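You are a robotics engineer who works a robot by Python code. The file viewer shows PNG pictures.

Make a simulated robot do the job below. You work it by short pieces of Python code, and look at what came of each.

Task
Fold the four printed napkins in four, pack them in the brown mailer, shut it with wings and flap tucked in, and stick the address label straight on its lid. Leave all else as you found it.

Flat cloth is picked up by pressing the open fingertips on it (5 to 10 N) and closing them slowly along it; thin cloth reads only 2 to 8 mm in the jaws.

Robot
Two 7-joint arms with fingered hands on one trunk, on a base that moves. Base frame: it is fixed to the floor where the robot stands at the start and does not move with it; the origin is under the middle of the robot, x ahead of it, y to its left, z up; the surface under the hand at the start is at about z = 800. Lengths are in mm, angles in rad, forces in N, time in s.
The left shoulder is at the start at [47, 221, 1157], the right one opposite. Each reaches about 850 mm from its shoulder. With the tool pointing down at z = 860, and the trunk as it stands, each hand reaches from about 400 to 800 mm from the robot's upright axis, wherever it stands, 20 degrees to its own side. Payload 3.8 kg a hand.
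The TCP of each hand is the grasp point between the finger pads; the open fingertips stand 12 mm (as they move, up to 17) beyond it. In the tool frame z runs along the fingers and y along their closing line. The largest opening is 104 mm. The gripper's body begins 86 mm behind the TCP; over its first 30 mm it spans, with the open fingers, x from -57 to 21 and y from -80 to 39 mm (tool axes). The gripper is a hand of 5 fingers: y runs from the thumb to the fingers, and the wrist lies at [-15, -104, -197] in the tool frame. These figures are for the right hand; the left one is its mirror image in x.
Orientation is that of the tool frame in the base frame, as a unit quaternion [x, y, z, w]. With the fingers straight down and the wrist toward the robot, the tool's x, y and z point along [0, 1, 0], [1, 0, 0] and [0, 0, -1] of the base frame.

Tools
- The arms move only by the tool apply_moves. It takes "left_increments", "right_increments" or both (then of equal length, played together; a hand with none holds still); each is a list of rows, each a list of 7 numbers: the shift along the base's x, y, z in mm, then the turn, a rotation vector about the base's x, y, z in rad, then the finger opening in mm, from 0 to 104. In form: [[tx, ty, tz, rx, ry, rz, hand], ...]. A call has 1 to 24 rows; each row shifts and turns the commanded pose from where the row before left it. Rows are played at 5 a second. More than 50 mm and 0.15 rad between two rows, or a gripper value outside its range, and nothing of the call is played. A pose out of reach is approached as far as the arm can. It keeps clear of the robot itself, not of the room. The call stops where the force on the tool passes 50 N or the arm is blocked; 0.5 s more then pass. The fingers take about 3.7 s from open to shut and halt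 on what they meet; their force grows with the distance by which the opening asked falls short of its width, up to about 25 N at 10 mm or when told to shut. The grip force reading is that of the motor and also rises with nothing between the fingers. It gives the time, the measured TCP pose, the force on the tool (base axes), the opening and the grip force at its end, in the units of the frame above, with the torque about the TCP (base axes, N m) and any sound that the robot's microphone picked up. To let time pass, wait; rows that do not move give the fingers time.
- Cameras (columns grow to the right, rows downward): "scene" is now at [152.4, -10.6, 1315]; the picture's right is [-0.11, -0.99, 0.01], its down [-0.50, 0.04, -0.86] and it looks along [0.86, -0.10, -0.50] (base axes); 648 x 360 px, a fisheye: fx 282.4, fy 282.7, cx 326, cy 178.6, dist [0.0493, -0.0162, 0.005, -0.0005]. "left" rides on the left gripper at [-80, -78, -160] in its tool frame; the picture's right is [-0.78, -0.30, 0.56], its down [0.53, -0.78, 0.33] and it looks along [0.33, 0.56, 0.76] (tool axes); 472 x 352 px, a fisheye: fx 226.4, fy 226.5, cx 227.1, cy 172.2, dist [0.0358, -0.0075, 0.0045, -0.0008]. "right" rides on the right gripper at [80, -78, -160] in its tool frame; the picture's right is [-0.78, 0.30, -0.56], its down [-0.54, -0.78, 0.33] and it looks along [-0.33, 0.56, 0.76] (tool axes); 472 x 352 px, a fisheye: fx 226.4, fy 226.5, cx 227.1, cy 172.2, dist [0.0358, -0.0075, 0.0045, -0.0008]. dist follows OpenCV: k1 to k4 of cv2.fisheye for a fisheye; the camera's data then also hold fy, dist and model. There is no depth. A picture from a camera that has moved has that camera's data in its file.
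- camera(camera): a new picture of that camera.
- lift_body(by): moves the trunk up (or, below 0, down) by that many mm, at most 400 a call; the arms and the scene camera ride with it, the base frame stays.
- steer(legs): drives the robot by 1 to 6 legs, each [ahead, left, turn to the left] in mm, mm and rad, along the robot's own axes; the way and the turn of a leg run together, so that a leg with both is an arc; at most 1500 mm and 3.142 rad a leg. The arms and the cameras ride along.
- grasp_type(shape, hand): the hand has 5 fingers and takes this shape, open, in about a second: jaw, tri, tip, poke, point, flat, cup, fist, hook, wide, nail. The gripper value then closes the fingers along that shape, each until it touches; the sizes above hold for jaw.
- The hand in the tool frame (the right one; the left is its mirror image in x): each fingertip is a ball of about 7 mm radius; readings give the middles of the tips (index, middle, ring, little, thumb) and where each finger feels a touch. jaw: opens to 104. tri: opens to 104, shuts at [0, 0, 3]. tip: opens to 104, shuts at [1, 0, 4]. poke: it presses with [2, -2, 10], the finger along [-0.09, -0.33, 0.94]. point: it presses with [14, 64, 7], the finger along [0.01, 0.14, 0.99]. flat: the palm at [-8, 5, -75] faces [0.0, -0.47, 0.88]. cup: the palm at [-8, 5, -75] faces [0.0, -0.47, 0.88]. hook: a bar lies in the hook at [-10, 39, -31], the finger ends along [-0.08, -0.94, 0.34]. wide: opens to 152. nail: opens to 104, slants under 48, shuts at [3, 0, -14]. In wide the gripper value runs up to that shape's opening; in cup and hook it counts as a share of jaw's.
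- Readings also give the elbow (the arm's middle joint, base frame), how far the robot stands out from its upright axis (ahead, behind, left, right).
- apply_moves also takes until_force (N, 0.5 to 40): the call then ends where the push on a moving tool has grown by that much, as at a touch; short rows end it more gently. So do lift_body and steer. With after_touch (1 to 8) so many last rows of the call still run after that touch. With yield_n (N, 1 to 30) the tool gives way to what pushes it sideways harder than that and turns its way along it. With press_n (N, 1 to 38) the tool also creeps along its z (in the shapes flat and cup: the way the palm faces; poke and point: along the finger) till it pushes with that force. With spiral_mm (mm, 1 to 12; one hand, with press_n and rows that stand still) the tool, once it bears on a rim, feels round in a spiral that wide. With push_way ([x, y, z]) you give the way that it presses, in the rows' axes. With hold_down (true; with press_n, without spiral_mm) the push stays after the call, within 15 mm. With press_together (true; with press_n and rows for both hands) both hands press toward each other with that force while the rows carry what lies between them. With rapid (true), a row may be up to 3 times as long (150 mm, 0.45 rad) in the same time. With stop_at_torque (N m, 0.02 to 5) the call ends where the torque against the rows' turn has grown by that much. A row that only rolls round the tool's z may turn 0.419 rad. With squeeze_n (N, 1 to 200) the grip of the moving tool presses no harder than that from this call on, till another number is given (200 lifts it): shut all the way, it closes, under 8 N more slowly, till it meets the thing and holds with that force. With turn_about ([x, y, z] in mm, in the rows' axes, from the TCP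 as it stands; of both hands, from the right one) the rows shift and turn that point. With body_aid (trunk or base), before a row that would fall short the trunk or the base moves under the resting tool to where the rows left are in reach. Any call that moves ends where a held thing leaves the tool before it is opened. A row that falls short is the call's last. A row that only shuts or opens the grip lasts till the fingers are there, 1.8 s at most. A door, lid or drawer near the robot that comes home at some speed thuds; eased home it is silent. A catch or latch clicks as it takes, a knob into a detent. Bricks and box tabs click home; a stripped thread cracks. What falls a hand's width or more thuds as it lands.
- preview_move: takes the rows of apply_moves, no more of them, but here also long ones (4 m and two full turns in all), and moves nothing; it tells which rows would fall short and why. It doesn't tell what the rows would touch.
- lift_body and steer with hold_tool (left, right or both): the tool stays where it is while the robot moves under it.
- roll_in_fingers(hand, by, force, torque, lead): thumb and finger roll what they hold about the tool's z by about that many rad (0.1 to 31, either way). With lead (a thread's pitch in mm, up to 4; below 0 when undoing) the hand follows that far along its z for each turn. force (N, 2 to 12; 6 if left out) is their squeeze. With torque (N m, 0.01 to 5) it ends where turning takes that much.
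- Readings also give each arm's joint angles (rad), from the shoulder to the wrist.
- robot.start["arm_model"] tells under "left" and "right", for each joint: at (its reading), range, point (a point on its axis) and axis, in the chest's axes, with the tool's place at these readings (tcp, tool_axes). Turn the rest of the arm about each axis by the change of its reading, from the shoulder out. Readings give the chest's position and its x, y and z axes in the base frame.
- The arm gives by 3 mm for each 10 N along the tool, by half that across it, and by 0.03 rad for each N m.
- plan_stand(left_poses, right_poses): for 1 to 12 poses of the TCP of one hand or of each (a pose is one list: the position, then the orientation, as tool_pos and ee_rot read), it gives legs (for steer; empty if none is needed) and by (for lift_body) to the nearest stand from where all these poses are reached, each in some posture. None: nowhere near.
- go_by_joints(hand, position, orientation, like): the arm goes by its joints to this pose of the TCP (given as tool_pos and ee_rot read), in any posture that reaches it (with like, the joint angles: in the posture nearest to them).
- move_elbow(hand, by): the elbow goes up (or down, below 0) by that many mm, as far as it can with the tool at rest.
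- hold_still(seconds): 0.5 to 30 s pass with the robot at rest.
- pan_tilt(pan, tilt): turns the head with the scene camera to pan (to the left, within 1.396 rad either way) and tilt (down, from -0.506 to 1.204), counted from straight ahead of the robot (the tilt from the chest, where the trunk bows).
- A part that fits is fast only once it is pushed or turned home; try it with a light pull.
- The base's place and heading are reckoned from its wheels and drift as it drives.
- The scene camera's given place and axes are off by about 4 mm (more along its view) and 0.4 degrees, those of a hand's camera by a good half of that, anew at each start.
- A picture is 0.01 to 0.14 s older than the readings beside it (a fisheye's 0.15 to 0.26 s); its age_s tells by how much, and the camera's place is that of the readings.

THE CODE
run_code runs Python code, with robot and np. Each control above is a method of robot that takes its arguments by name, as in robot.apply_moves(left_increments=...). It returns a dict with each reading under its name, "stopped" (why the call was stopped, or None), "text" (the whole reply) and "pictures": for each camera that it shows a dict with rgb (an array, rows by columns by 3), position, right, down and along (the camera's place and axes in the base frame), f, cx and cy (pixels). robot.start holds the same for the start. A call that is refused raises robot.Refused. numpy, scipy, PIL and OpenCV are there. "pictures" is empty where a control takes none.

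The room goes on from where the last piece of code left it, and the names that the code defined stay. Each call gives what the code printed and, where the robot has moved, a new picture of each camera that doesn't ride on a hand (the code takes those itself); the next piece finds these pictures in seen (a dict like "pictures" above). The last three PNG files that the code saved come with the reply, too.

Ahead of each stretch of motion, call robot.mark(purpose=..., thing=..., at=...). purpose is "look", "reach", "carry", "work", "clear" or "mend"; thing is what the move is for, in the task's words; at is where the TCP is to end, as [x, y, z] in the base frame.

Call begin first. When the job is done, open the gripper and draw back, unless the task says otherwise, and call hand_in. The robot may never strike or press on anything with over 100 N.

Request:
begin()

```text
The code runs in /workdir/runs/start0.
time: 0.0
left_tool_pos: [517.2, 161.2, 1086.8]
left_ee_rot: [0.707, 0.707, -0.003, -0.002]
left_force: [0.0, 0.0, 0.0]
left_wrist_torque: [0.0, 0.0, 0.0]
left_gripper_width: 103.7
left_gripper_force: 0.0
left_shape: jaw
left_fingertips: [[-6.0, 59.2, 3.1], [10.8, 58.7, 3.8], [28.0, 60.6, 0.4], [43.4, 57.9, -19.4], [0.0, -58.7, 1.3]]
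left_joint angles: [1.52, 0.852, -0.976, 1.981, 1.077, -1.695, 0.939]
left_elbow: [258.1, 424.9, 1135.1]
right_tool_pos: [489.9, -286.4, 1033.4]
right_ee_rot: [0.708, 0.706, -0.001, 0.003]
right_force: [0.0, 0.0, 0.0]
right_wrist_torque: [0.0, 0.0, 0.0]
right_gripper_width: 103.7
right_gripper_force: 0.0
right_shape: jaw
right_fingertips: [[5.7, 57.7, 3.2], [-10.5, 59.1, 4.0], [-28.3, 58.8, 0.0], [-43.2, 56.8, -19.6], [-0.1, -58.4, 2.2]]
right_joint angles: [-0.169, 2.007, 0.382, 2.128, 1.459, -0.927, 0.878]
right_elbow: [112.9, -480.8, 1276.0]
trunk travel left (down, up): [-234.0, 222.0]
robot x, y, heading: [-2.8, -1.5, 0.001]
stands out: [590.0, 320.0, 500.0, 560.0]
chest position: [8.0, 0.0, 1161.9]
chest axes: [[0.9915, 0.0, -0.1304], [0.0, 1.0, 0.0], [0.1304, 0.0, 0.9915]]
head pan, tilt: [-0.113, 0.396]
at 0 s; pictures: scene
```

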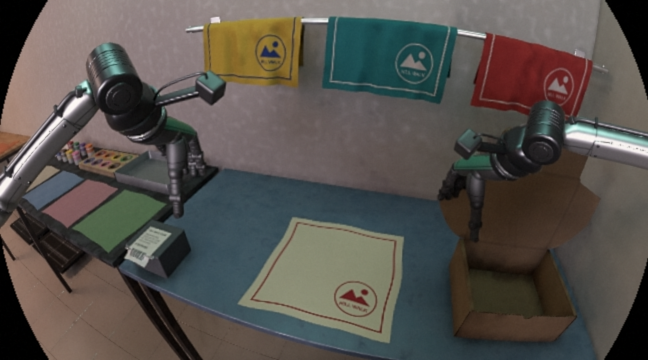

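```python
import numpy as np, cv2, json
from PIL import Image
print(robot.start.keys())
print(json.dumps(robot.start['arm_model'], default=str)[:3000])
def save(p, name, s=3, crop=None):
    im = p['rgb']
    if crop is not None:
        x0,y0,x1,y1 = crop
        im = im[y0:y1,x0:x1]
    im = cv2.resize(np.ascontiguousarray(im), None, fx=s, fy=s, interpolation=cv2.INTER_CUBIC)
    Image.fromarray(im).save(name)
P={}
for c in ['scene','left','right']:
    r = robot.camera(camera=c)
    P[c]=r['pictures'][c]
    print({k:v for k,v in P[c].items() if k!='rgb'})
    save(P[c], c+'.png', 3 if c=='scene' else 2)
print(r['text'])
```

```text
dict_keys(['stopped', 'text', 'time', 'left_tool_pos', 'left_ee_rot', 'left_force', 'left_wrist_torque', 'left_gripper_width', 'left_gripper_force', 'left_shape', 'left_fingertips', 'left_joint angles', 'left_elbow', 'right_tool_pos', 'right_ee_rot', 'right_force', 'right_wrist_torque', 'right_gripper_width', 'right_gripper_force', 'right_shape', 'right_fingertips', 'right_joint angles', 'right_elbow', 'trunk travel left (down, up)', 'robot x, y, heading', 'stands out', 'chest position', 'chest axes', 'head pan, tilt', 'pictures', 'arm_model'])
{"left": {"at": [1.51966, 0.85224, -0.97477, 1.98025, 1.07652, -1.69402, 0.93846], "range": [[-1.15192, 2.96706], [-0.40143, 2.56563], [-2.56563, 2.56563], [0.03491, 2.51327], [-2.86234, 2.86234], [-2.00713, 2.00713], [-3.00197, 3.00197]], "point": [[39.7, 152.1, 0.2], [39.7, 221.1, 0.2], [97.3, 287.1, -2.7], [251.0, 424.8, 6.1], [311.6, 354.9, 63.7], [386.4, 176.6, 174.9], [424.7, 176.5, 135.5]], "axis": [[0.0, -1.0, 0.0], [0.0509, 0.0, 0.9987], [-0.6575, -0.7527, 0.0335], [0.3799, -0.3696, -0.848], [-0.3352, 0.7994, -0.4986], [-0.5788, -0.5923, -0.5606], [-0.6966, 0.0016, 0.7175]], "slides": [false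, false, false, false, false, false, false], "tcp": [514.6, 161.2, -7.8], "tool_axes": [[0.0001, 1.0, -0.0022], [0.9922, 0.0002, 0.1245], [0.1245, -0.0022, -0.9922]]}, "right": {"at": [-0.16912, 2.0073, 0.38188, 2.12843, 1.4591, -0.92694, 0.8772], "range": [[-1.15192, 2.96706], [-0.40143, 2.56563], [-2.56563, 2.56563], [0.03491, 2.51327], [-2.86234, 2.86234], [-2.00713, 2.00713], [-3.00197, 3.00197]], "point": [[39.7, -152.0, 0.2], [39.7, -221.1, 0.2], [45.9, -300.5, 36.8], [89.2, -481.0, 127.2], [188.8, -437.0, 133.0], [364.2, -300.2, 117.3], [402.9, -300.5, 78.2]], "axis": [[0.0, -1.0, 0.0], [-0.9858, 0.0, 0.1681], [0.0711, -0.9062, 0.4168], [-0.226, 0.3923, 0.8916], [0.7868, 0.6132, -0.0704], [0.5456, -0.6376, 0.5438], [0.7031, -0.0048, -0.7111]], "slides": [false, false, false, false, false, false, false], "tcp": [494.1, -286.3, -64.3], "tool_axes": [[0.0019, 1.0, -0.0049], [0.991, -0.0012, 0.1336], [0.1336, -0.0051, -0.991]]}}
{'position': array([ 152.4,  -10.6, 1315. ]), 'right': array([-0.1125, -0.9935,  0.0148]), 'down': array([-0.5006,  0.0438, -0.8645]), 'along': array([ 0.8583, -0.1047, -0.5023]), 'f': 282.4, 'cx': 326.0, 'cy': 178.6, 'fy': 282.7, 'dist': array([ 0.0493, -0.0162,  0.005 , -0.0005]), 'model': 'fisheye', 'age_s': 0.236}
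{'position': array([ 440.5,   81.2, 1247.7]), 'right': array([-0.2999, -0.7772, -0.5533]), 'down': array([-0.7792,  0.5341, -0.328 ]), 'along': array([ 0.5504,  0.3328, -0.7657]), 'f': 226.4, 'cx': 227.1, 'cy': 172.2, 'fy': 226.5, 'dist': array([ 0.0358, -0.0075,  0.0045, -0.0008]), 'model': 'fisheye', 'age_s': 0.212}
{'position': array([ 409.6, -206. , 1192.5]), 'right': array([ 0.2936, -0.7741,  0.5608]), 'down': array([-0.7769, -0.5351, -0.3319]), 'along': array([ 0.557 , -0.3382, -0.7585]), 'f': 226.4, 'cx': 227.1, 'cy': 172.2, 'fy': 226.5, 'dist': array([ 0.0358, -0.0075,  0.0045, -0.0008]), 'model': 'fisheye', 'age_s': 0.211}
taken
at 0 s; pictures: scene.png, left.png, right.png
```

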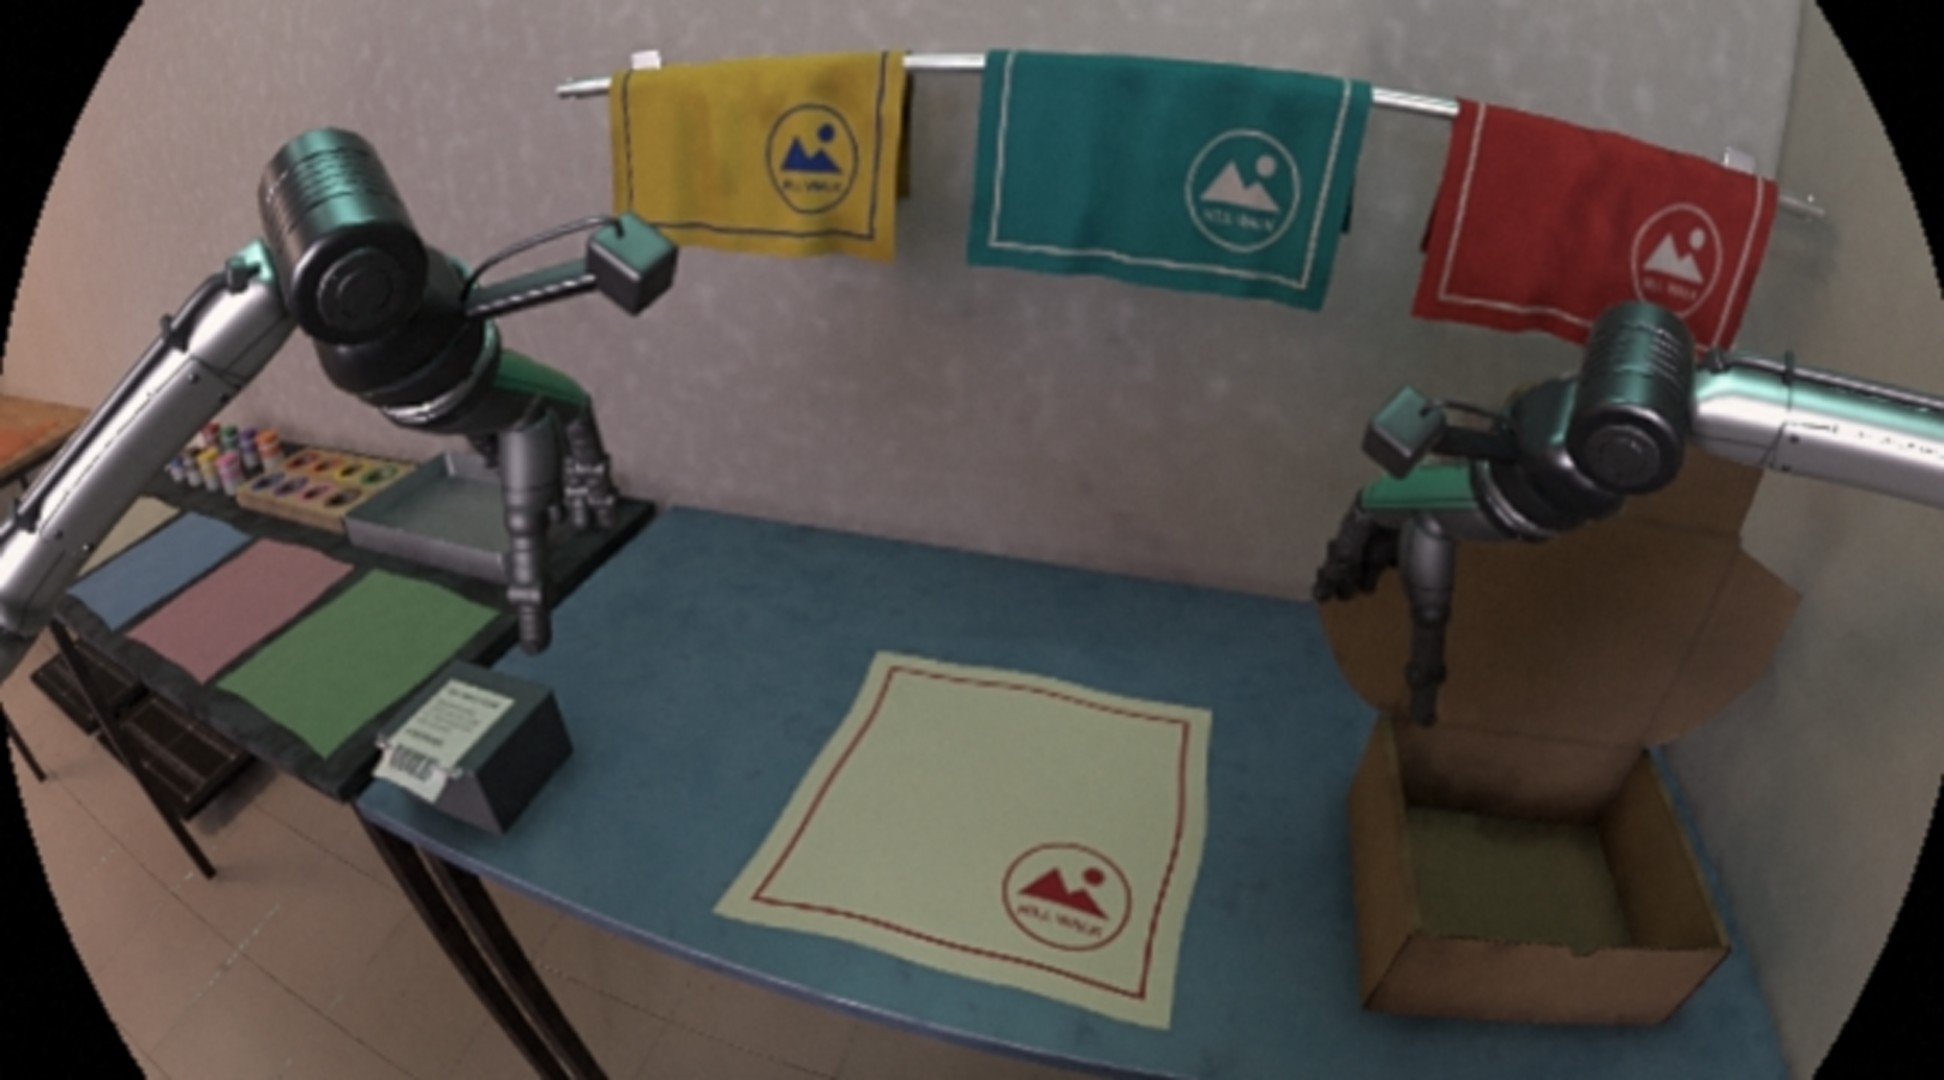

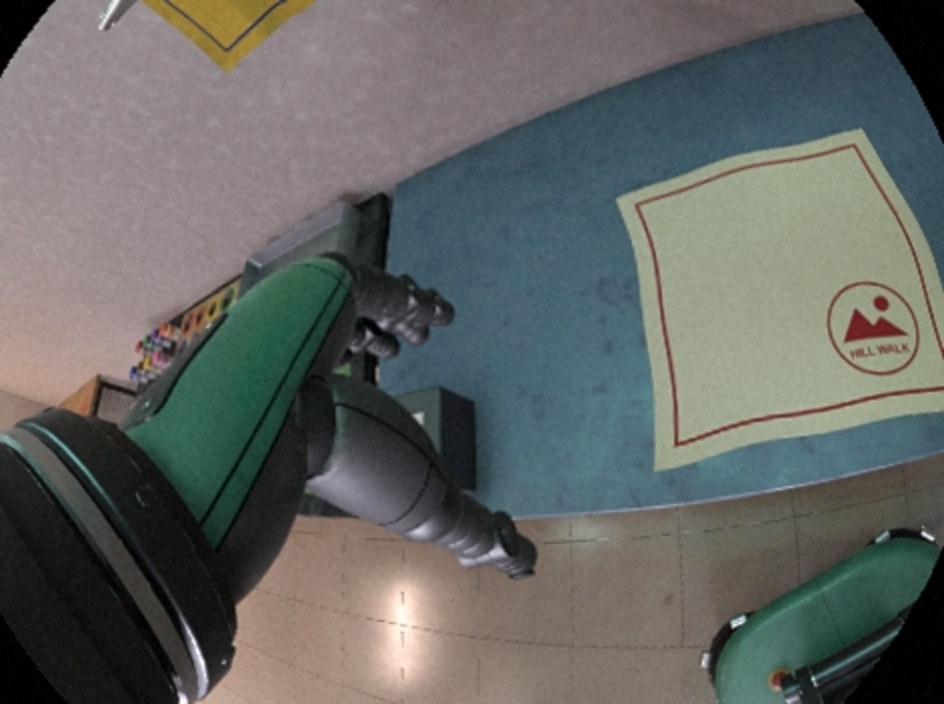

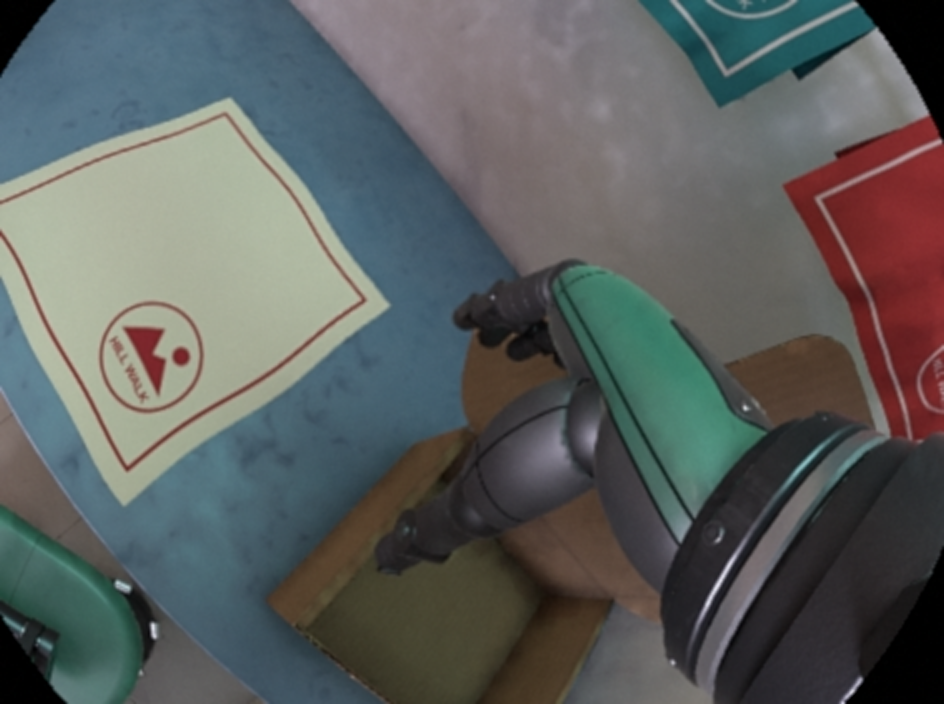

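```python
from scipy.spatial.transform import Rotation as Rot
np.set_printoptions(precision=1, suppress=True, linewidth=160)
def ray(p,u,v):
    x=(u-p['cx'])/p['f']; y=(v-p['cy'])/p['fy']
    td=np.hypot(x,y); k=p['dist']; t=td
    for i in range(20):
        f=t*(1+k[0]*t**2+k[1]*t**4+k[2]*t**6+k[3]*t**8)-td
        df=1+3*k[0]*t**2+5*k[1]*t**4+7*k[2]*t**6+9*k[3]*t**8
        t-=f/df
    if td<1e-9: d=p['along']
    else: d=np.sin(t)*(x/td*p['right']+y/td*p['down'])+np.cos(t)*p['along']
    return d/np.linalg.norm(d)
def proj(p,X):
    X=np.atleast_2d(np.asarray(X,float))-p['position']
    a=X@p['right'];b=X@p['down'];c=X@p['along']
    r=np.hypot(a,b)+1e-12;t=np.arctan2(r,c);k=p['dist']
    td=t*(1+k[0]*t**2+k[1]*t**4+k[2]*t**6+k[3]*t**8)
    return np.stack([p['cx']+p['f']*td*a/r,p['cy']+p['fy']*td*b/r],1)
def onz(p,u,v,z):
    d=ray(p,u,v);return p['position']+d*(z-p['position'][2])/d[2]
def onx(p,u,v,x):
    d=ray(p,u,v);return p['position']+d*(x-p['position'][0])/d[0]
def tri(obs):
    A=np.zeros((3,3));b=np.zeros(3)
    for p,u,v in obs:
        d=ray(p,u,v);M=np.eye(3)-np.outer(d,d);A+=M;b+=M@p['position']
    X=np.linalg.solve(A,b)
    res=[np.linalg.norm(np.cross(X-p['position'],ray(p,u,v))) for p,u,v in obs]
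    return X,np.round(res,1)
def S(u,v,s): # enlarged px -> orig px
    return ((u+.5)/s-.5,(v+.5)/s-.5)
sc,L,R=P['scene'],P['left'],P['right']
P0=dict(P)
print('FL',tri([(sc,*S(879,652,3)),(L,*S(617,199,2))]))
print('FR',tri([(sc,*S(1212,711,3)),(L,*S(862,128,2)),(R,*S(389,305,2))]))
print('FR?',tri([(sc,*S(1212,711,3)),(L,*S(862,128,2))]))
print('FL?',tri([(sc,*S(879,652,3)),(L,*S(617,199,2)),(R,*S(231,98,2))]))
print('NL',tri([(sc,*S(714,911,3)),(L,*S(655,471,2))]))
print('NR',tri([(sc,*S(1169,1029,3)),(R,*S(125,505,2))]))
print('yellow BL',tri([(sc,*S(616,245,3)),(L,*S(227,71,2))]))
print('teal BR',tri([(sc,*S(1322,310,3)),(R,*S(720,107,2))]))
print('red BL',tri([(sc,*S(1414,316,3)),(R,*S(784,186,2))]))
print('rail L end',tri([(sc,*S(558,91,3)),(L,*S(103,27,2))]))
print('box FL top',tri([(sc,*S(1420,932,3)),(R,*S(303,629,2))]))
print('box FL bot',tri([(sc,*S(1363,1007,3)),(R,*S(268,601,2))]))
print('box BL top',tri([(sc,*S(1390,718,3)),(R,*S(477,432,2))]))
print('box BR top',tri([(sc,*S(1650,748,3)),(R,*S(612,600,2))]))
```

```text
FL (array([788.2,   5.7, 821.5]), array([0.9, 0.9]))
FR (array([ 679.7, -288. ,  815.9]), array([0.5, 0.4, 0.6]))
FR? (array([ 678.8, -287.2,  816.7]), array([0.3, 0.3]))
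FL? (array([802.7,   3.6, 807.2]), array([3.4, 2.7, 1.9]))
NL (array([504.7, 126.9, 818.1]), array([0.2, 0.2]))
NR (array([ 394.5, -169.2,  800.7]), array([0.5, 0.5]))
yellow BL (array([1026.6,  265.2, 1169.4]), array([1.1, 1.1]))
teal BR (array([ 759.7, -359. , 1156.1]), array([1.7, 1.7]))
red BL (array([ 728.6, -428.2, 1164.8]), array([0.9, 0.9]))
rail L end (array([1056.7,  321.5, 1334.7]), array([0.9, 0.9]))
box FL top (array([ 376.9, -309. ,  896. ]), array([0.5, 0.5]))
box FL bot (array([ 378.5, -303.7,  805.2]), array([1., 1.]))
box BL top (array([ 569.8, -389.3,  889.6]), array([0.1, 0.1]))
box BR top (array([ 477.3, -606.9,  894.3]), array([2.6, 2.6]))
at 0 s; pictures: none, as the robot has not moved
```

```python
def ortho(p,z,xr,yr,res=1.0,name=None,grid=100,frame=None):
    # rows: x decreasing downward, columns: y decreasing to right
    xs=np.arange(xr[1],xr[0],-res);ys=np.arange(yr[1],yr[0],-res)
    X,Y=np.meshgrid(xs,ys,indexing='ij')
    pts=np.stack([X.ravel(),Y.ravel(),np.full(X.size,z)],1)
    if frame is not None: pts=frame(pts)
    uv=proj(p,pts).reshape(X.shape+(2,)).astype(np.float32)
    im=cv2.remap(p['rgb'],uv[...,0],uv[...,1],cv2.INTER_CUBIC)
    im=np.ascontiguousarray(im)
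    if grid:
        ov=im.copy()
        for x in np.arange(np.ceil(xr[0]/grid)*grid,xr[1]+1,grid):
            r=int(round((xr[1]-x)/res));cv2.line(ov,(0,r),(im.shape[1],r),(255,255,255),1);cv2.putText(im,str(int(x)),(2,r-2),0,0.45,(255,255,0),1);cv2.putText(ov,str(int(x)),(2,r-2),0,0.45,(255,255,0),1)
        for y in np.arange(np.ceil(yr[0]/grid)*grid,yr[1]+1,grid):
            c=int(round((yr[1]-y)/res));cv2.line(ov,(c,0),(c,im.shape[0]),(255,255,255),1);cv2.putText(im,str(int(y)),(c+2,12),0,0.45,(255,255,0),1);cv2.putText(ov,str(int(y)),(c+2,12),0,0.45,(255,255,0),1)
        im=cv2.addWeighted(im,0.7,ov,0.3,0)
    if name: Image.fromarray(im).save(name)
    return im
ortho(sc,802,(200,1300),(-800,800),1.0,'o1.png')
ortho(L,802,(200,1300),(-800,800),1.0,'o2.png')
ortho(R,802,(200,1300),(-800,800),1.0,'o3.png');
```

```text
at 0 s; pictures: o1.png, o2.png, o3.png
```

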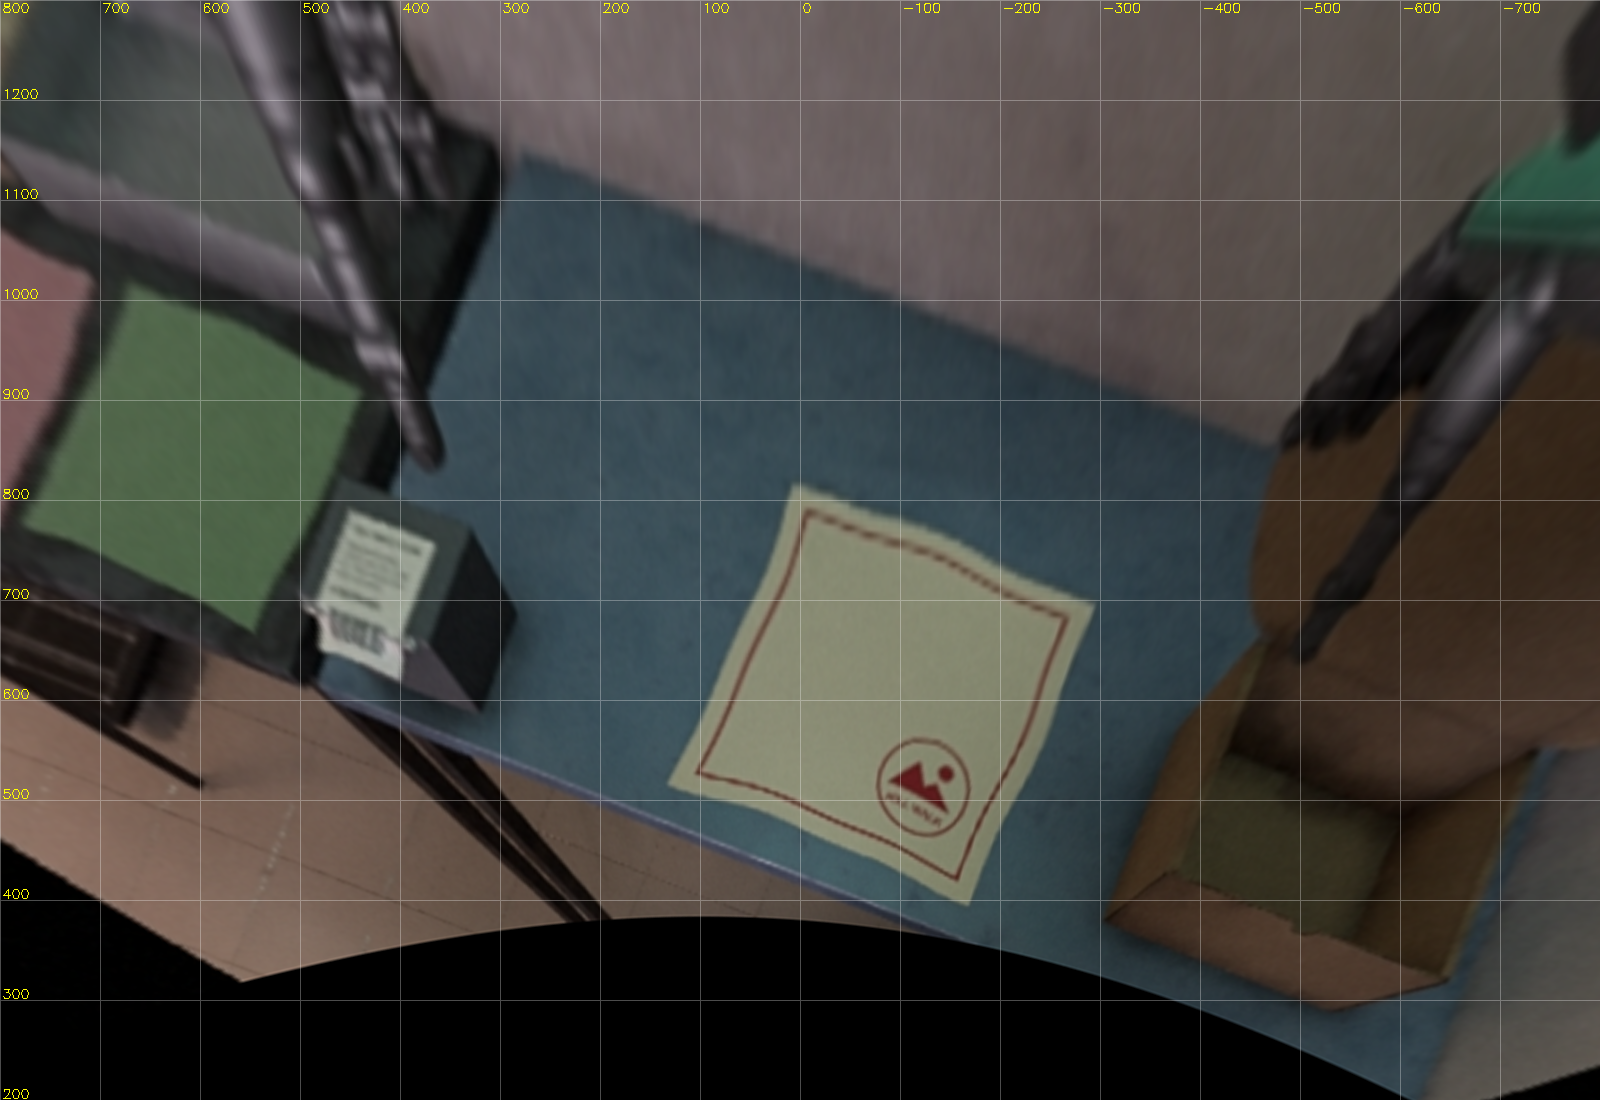

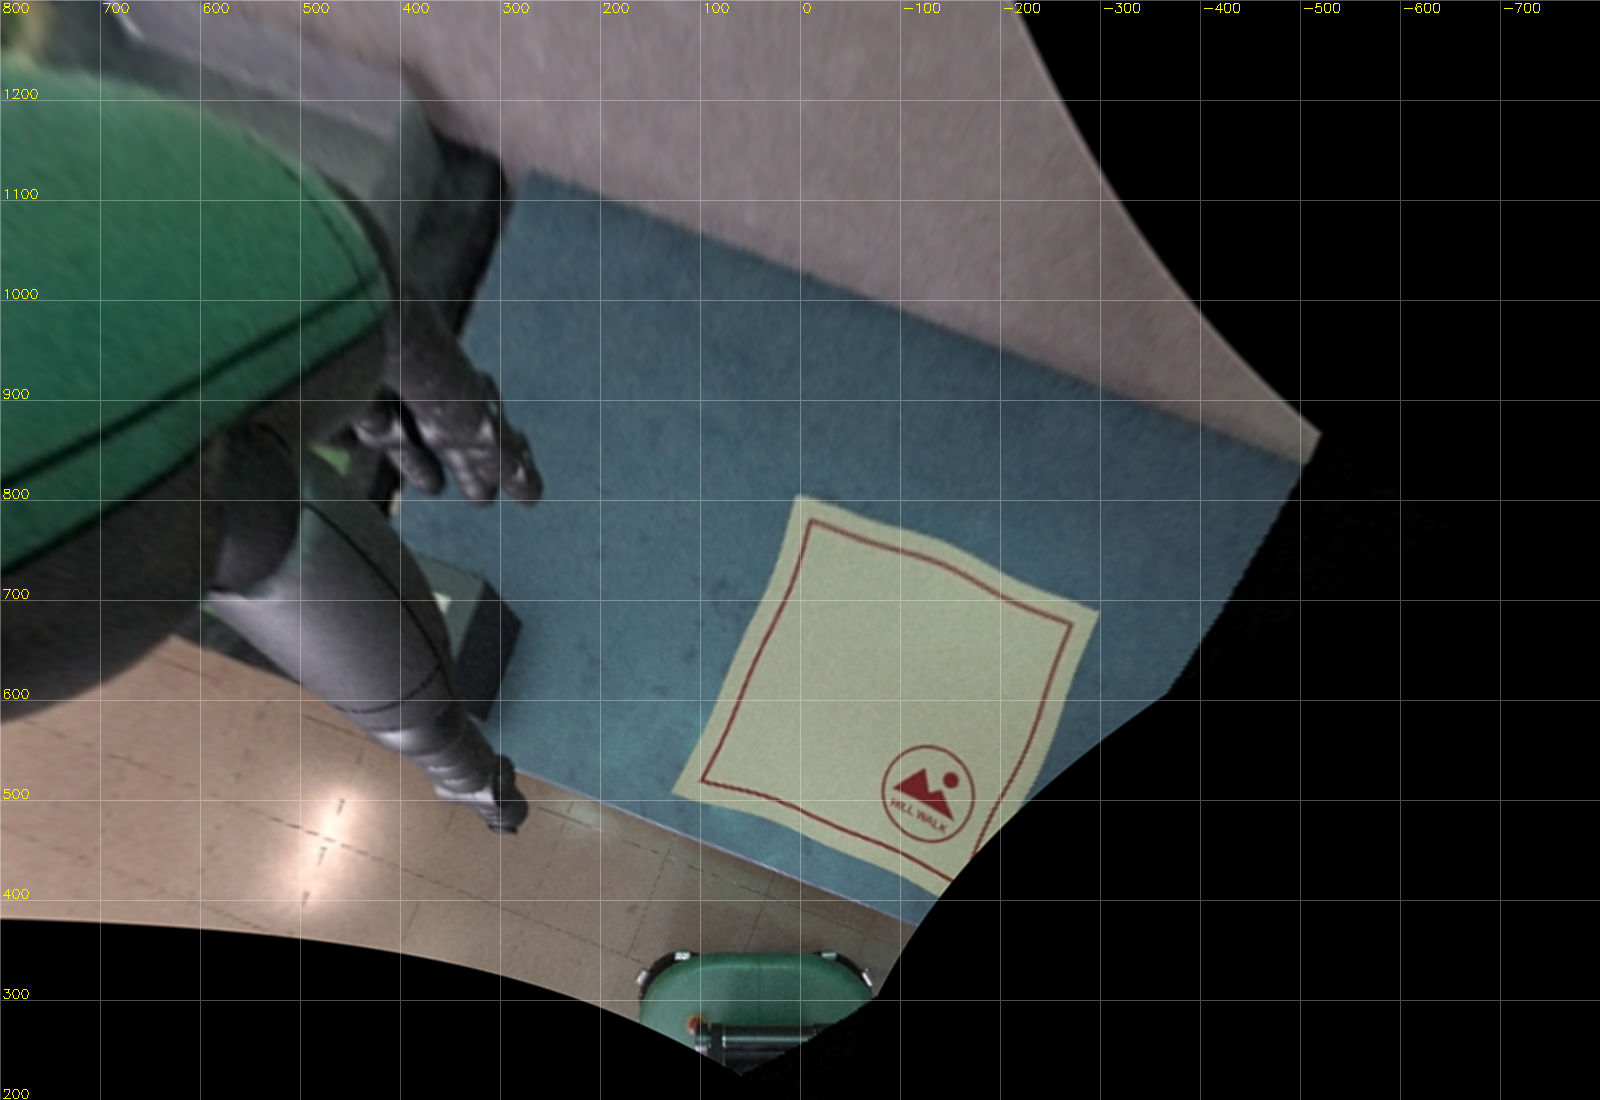

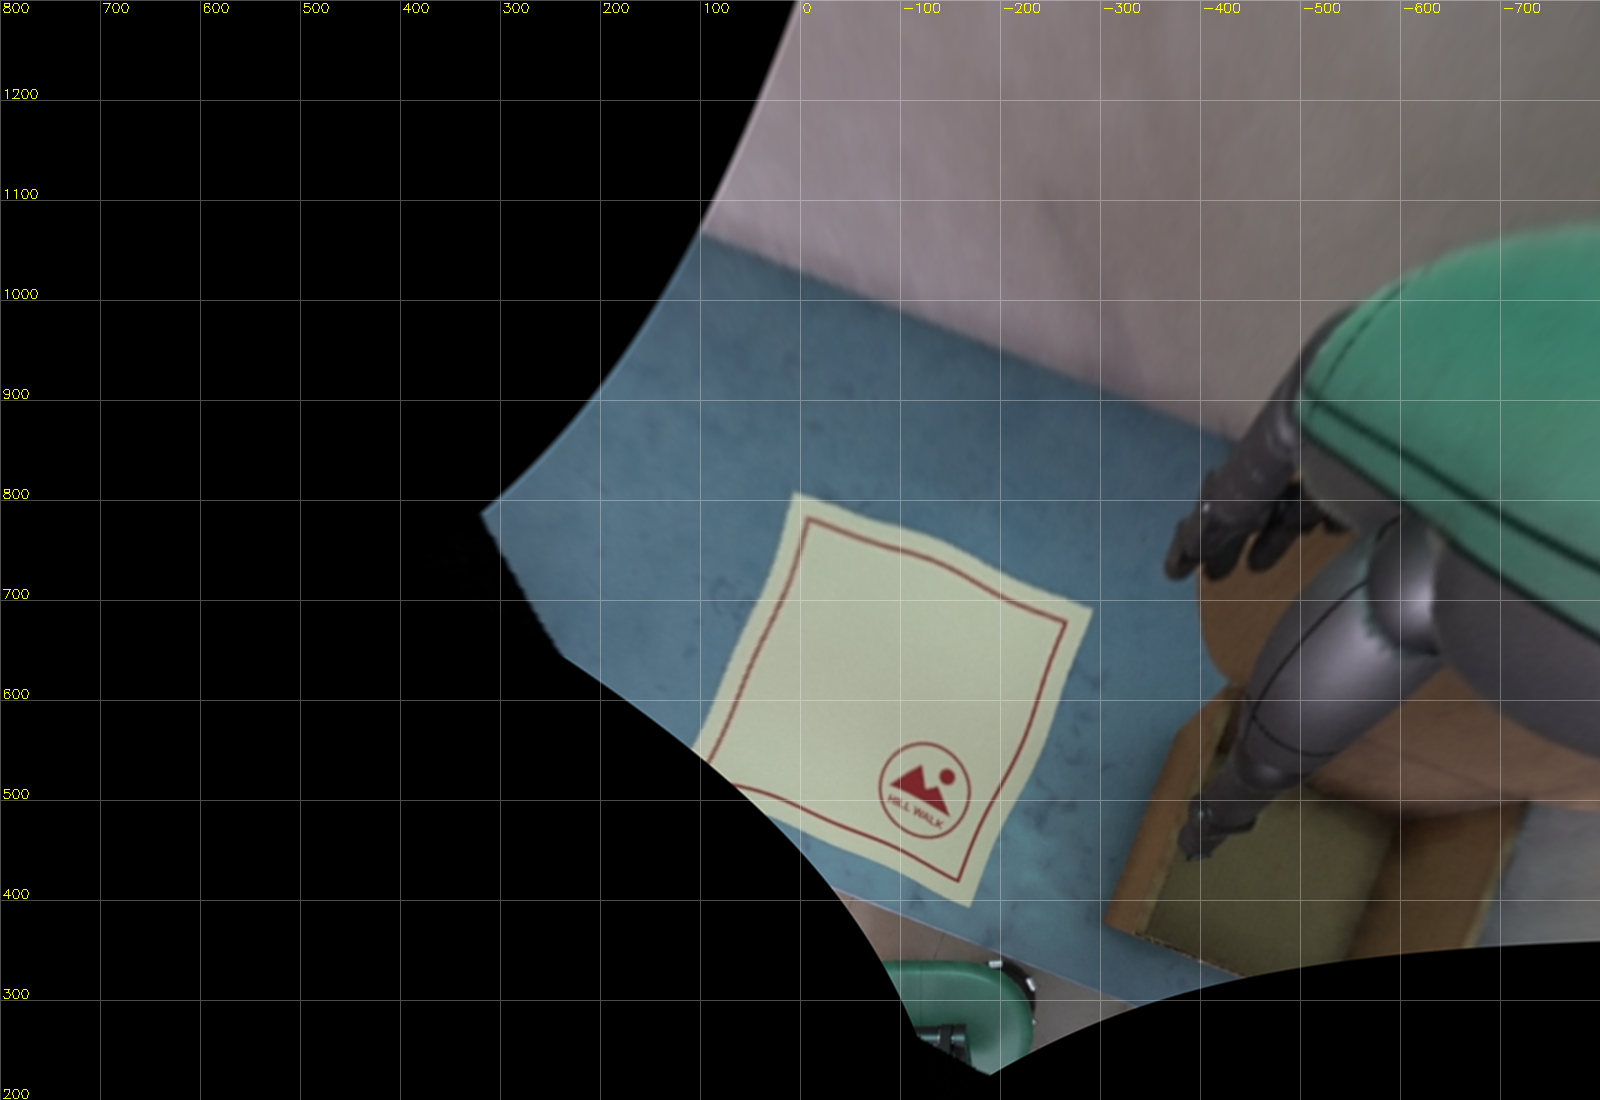

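```python
TH=np.radians(-21.3)
def mkframe(th):
    global RT
    RT=np.array([[np.cos(th),-np.sin(th),0],[np.sin(th),np.cos(th),0],[0,0,1]])
mkframe(TH)
def T2B(p): return np.asarray(p,float)@RT.T
def B2T(p): return np.asarray(p,float)@RT
def onplane(p,u,v,ax,val):
    o=B2T(p['position']);d=B2T(ray(p,u,v));return o+d*(val-o[ax])/d[ax]
def triT(obs):
    X,r=tri(obs);return B2T(X),r
def orthoP(p,ax,val,ar,br,res=1.0,name=None,grid=100):
    # plane: table axis ax = val. picture rows: a decreasing, cols: b decreasing.  ax=2:(a=u,b=v); ax=0:(a=z,b=v); ax=1:(a=z,b=u)
    def fr(q):
        if ax==2: t=q
        elif ax==0: t=np.stack([q[:,2],q[:,1],q[:,0]],1)
        else: t=np.stack([q[:,1],q[:,2],q[:,0]],1)
        return T2B(t)
    return ortho(p,val,ar,br,res,name,grid,fr)
print('room corner',onplane(sc,*S(1800,20,3),0,960),onplane(sc,*S(1780,170,3),0,960))
print('rail right end',onplane(sc,*S(1825,213,3),0,860),'left',onplane(sc,*S(558,91,3),0,860))
orthoP(sc,0,845,(1000,1450),(-650,750),0.8,'o1.png',50)
save(sc,'c1.png',7,(420,90,648,360))
save(sc,'c2.png',12,(110,205,210,290))
```

```text
room corner [ 960.  -525.4 1509. ] [ 960.  -528.5 1358.6]
rail right end [ 860.  -518.5 1330.6] left [ 860.   675.4 1334.6]
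at 0 s; pictures: o1.png, c1.png, c2.png
```

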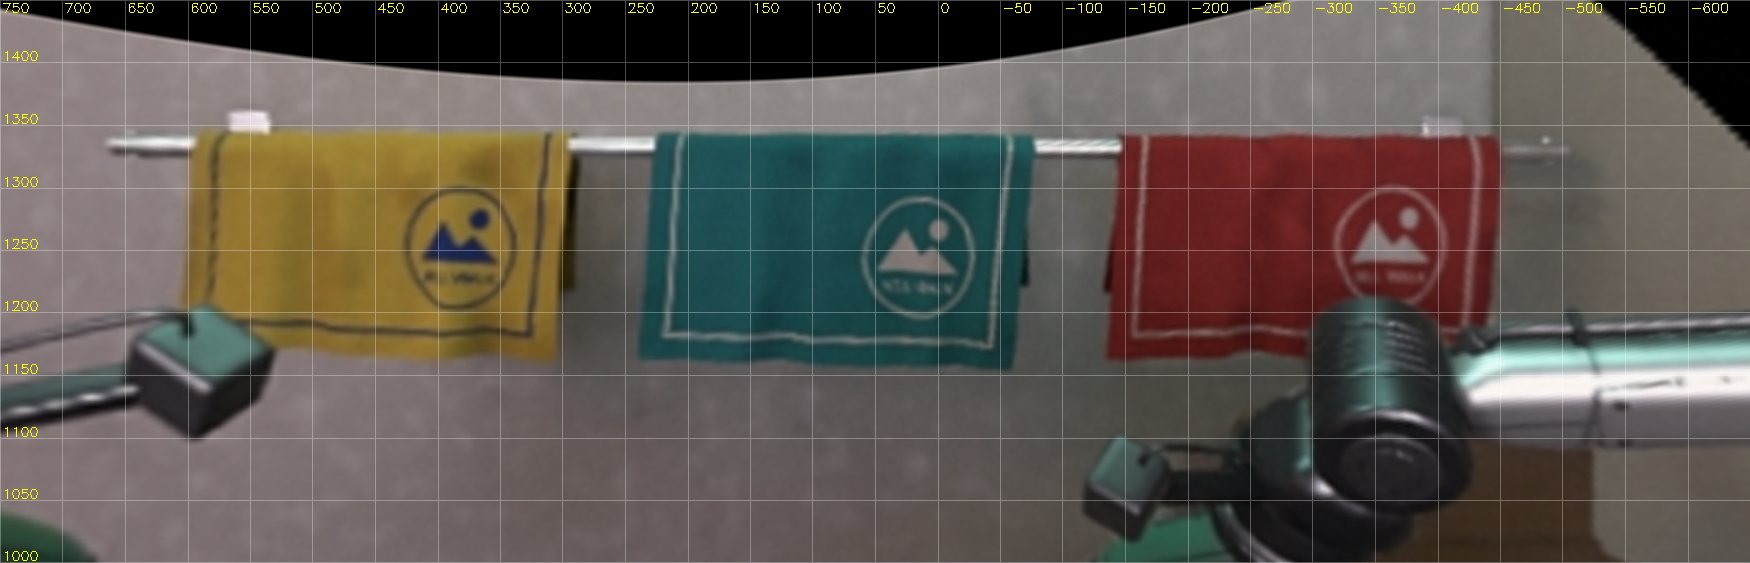

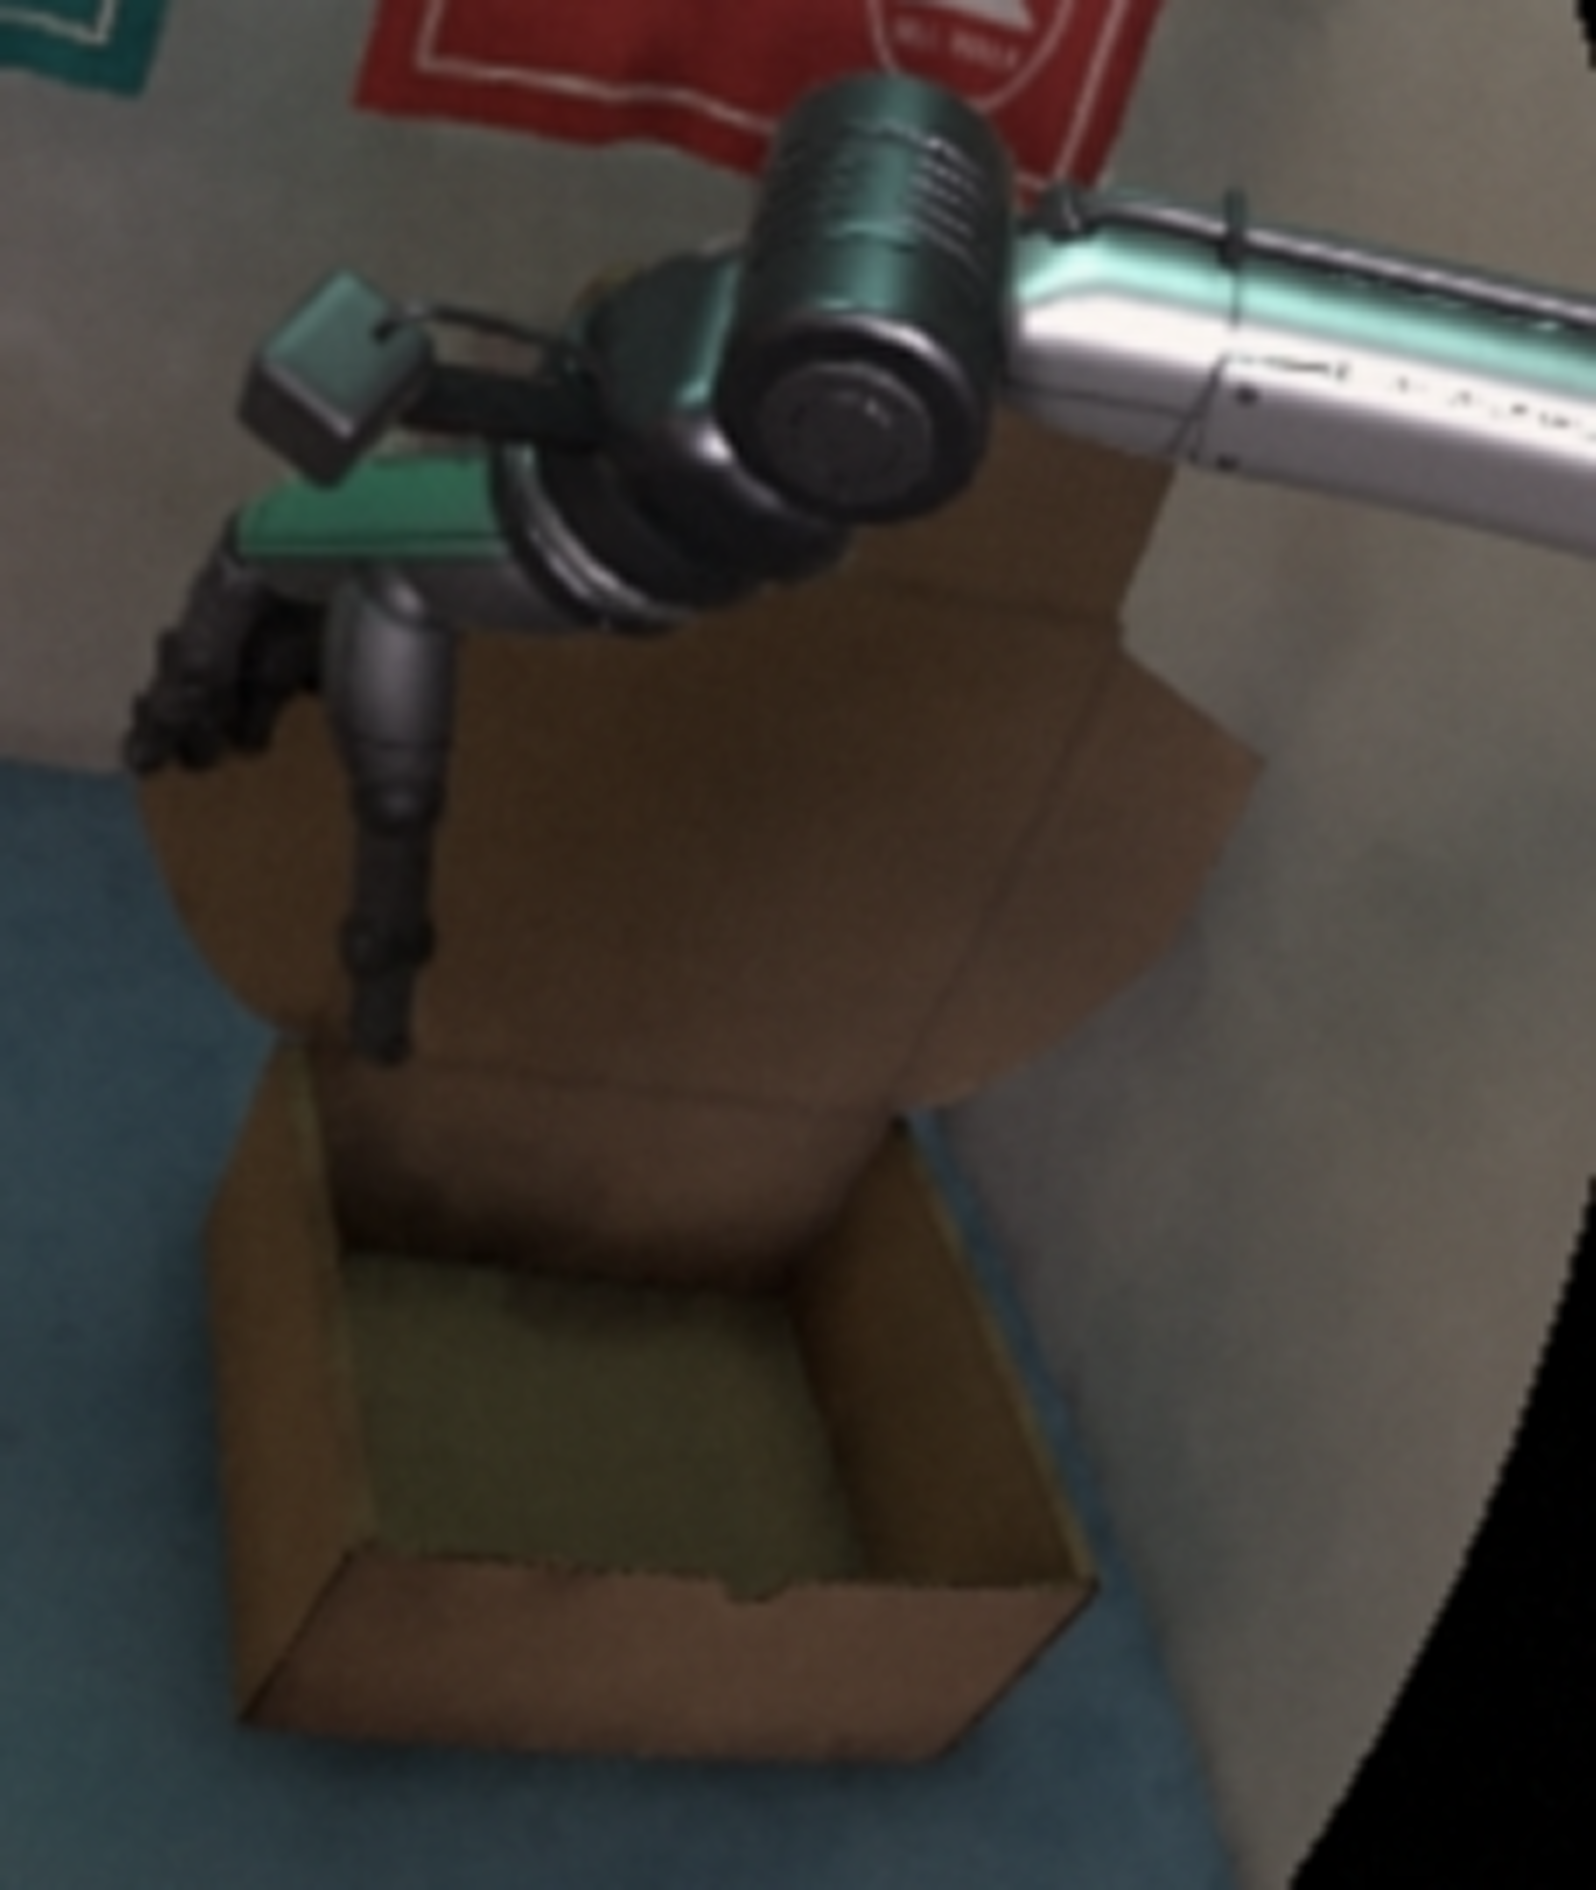

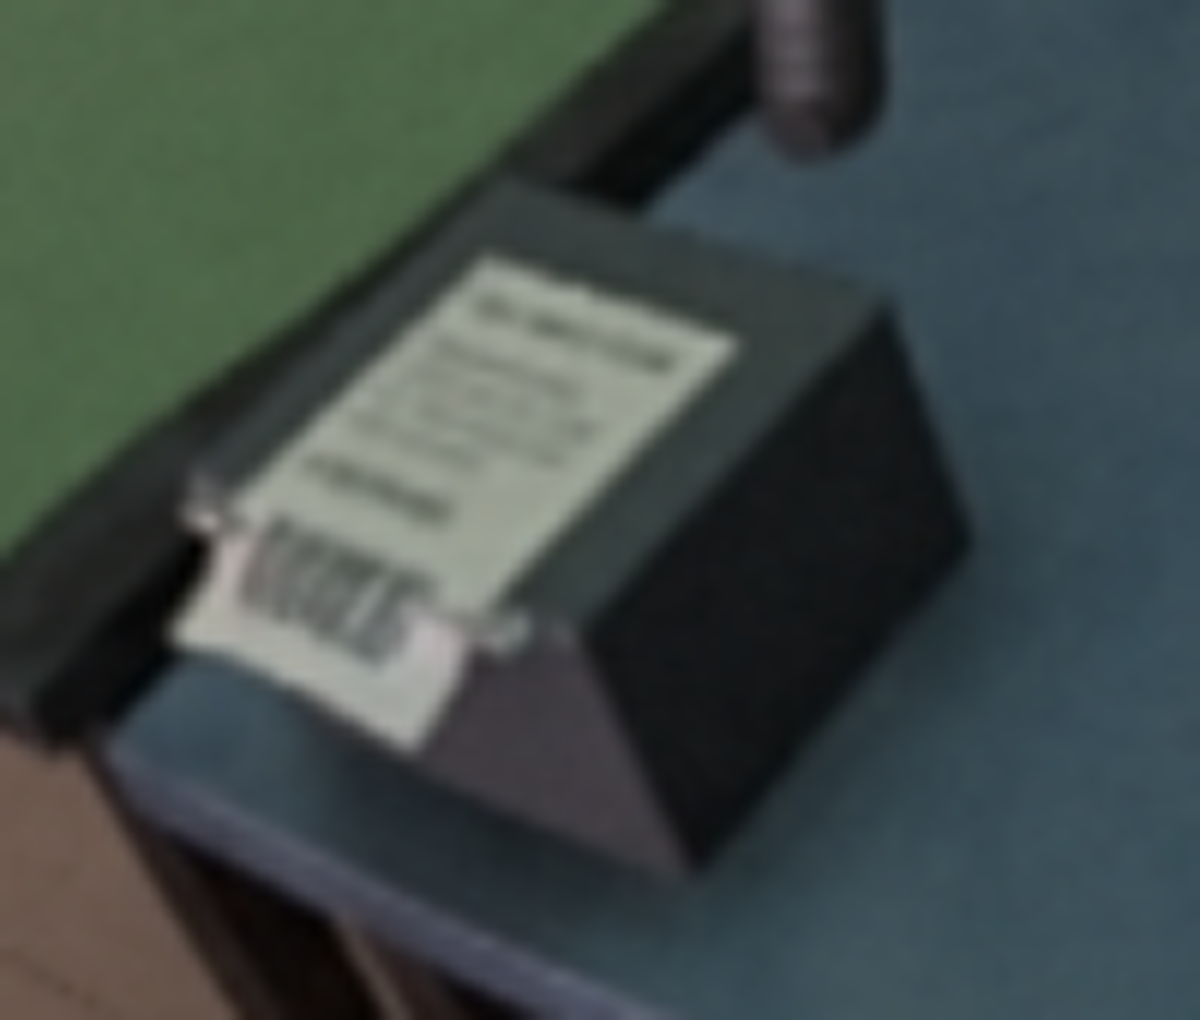

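```python
ST=dict(robot.start)
def upd(r):
    for k,v in r.items():
        if k not in('pictures',): ST[k]=v
    return r
def brief(r,h=('left','right')):
    upd(r)
    s='t=%.1f stopped=%s'%(r['time'],r['stopped'])
    for k in h:
        if k+'_tool_pos' in r:
            s+='\n %s T%s F%s w=%.1f gf=%.1f elbowT%s'%(k,B2T(r[k+'_tool_pos']),B2T(r[k+'_force']),r[k+'_gripper_width'],r[k+'_gripper_force'],B2T(r[k+'_elbow']))
    print(s)
def leg_to(u,v,hd):
    x,y,h=ST['robot x, y, heading']
    d=T2B([u,v,0])[:2]-np.array([x,y]);dh=hd-h
    a=h+dh/2;c,s=np.cos(a),np.sin(a)
    k=1 if abs(dh)<1e-4 else (dh/2)/np.sin(dh/2)
    return [float(k*(c*d[0]+s*d[1])),float(k*(-s*d[0]+c*d[1])),float(dh)]
lg=leg_to(30,130,TH);print(lg)
robot.mark(purpose='reach',thing='cream napkin',at=T2B([550,290,1087]).tolist())
r=robot.steer(legs=[lg]);brief(r);print(r['text'])
r=robot.pan_tilt(pan=0.0,tilt=0.58);upd(r)
x,y,h=ST['robot x, y, heading'];print(B2T([x,y,0]),h-TH)
for c in ['scene','left','right']:
    P[c]=robot.camera(camera=c)['pictures'][c]
    save(P[c], c+'.png', 3 if c=='scene' else 2)
P1=dict(P)
```

```text
[56.37085113794182, 124.90188270435148, -0.3727551306747922]
t=2.2 stopped=None
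 left T[ 549.2  295.6 1087. ] F[-0.2  0.   0. ] w=103.7 gf=0.0 elbowT[ 289.6  559.4 1135. ]
 right T[ 522.3 -151.6 1033.3] F[ 0.1  0.3 -0.1] w=103.7 gf=0.0 elbowT[ 145.7 -346.8 1275.9]
time: 2.2
left_tool_pos: [619.1, 75.9, 1087.0]
left_ee_rot: [0.825, 0.565, -0.002, -0.002]
left_force: [-0.2, 0.1, 0.0]
left_wrist_torque: [-0.01, -0.03, 0.0]
left_gripper_width: 103.7
left_gripper_force: 0.0
left_shape: jaw
left_fingertips: [[-6.0, 59.2, 3.1], [10.8, 58.7, 3.8], [28.0, 60.6, 0.4], [43.4, 57.9, -19.4], [0.0, -58.7, 1.3]]
left_joint angles: [1.52, 0.852, -0.974, 1.981, 1.077, -1.695, 0.939]
left_elbow: [473.0, 416.0, 1135.0]
right_tool_pos: [431.5, -331.0, 1033.3]
right_ee_rot: [0.826, 0.564, -0.001, 0.003]
right_force: [0.2, 0.2, -0.1]
right_wrist_torque: [-0.04, 0.02, 0.0]
right_gripper_width: 103.7
right_gripper_force: 0.0
right_shape: jaw
right_fingertips: [[5.7, 57.7, 3.2], [-10.5, 59.1, 4.0], [-28.3, 58.8, 0.0], [-43.2, 56.8, -19.6], [-0.1, -58.4, 2.2]]
right_joint angles: [-0.169, 2.007, 0.382, 2.128, 1.459, -0.927, 0.878]
right_elbow: [9.8, -376.1, 1275.9]
trunk travel left (down, up): [-234.0, 222.0]
robot x, y, heading: [80.7, 110.9, -0.37]
stands out: [590.0, 360.0, 500.0, 560.0]
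chest position: [86.1, 110.3, 1162.0]
chest axes: [[0.9242, -0.359, -0.1301], [0.3621, 0.9321, 0.0004], [0.1211, -0.0474, 0.9915]]
head pan, tilt: [-0.113, 0.396]
[ 34.9 132.6   0. ] 0.0017551306747922157
at 3 s; pictures: scene, scene.png, left.png, right.png
```

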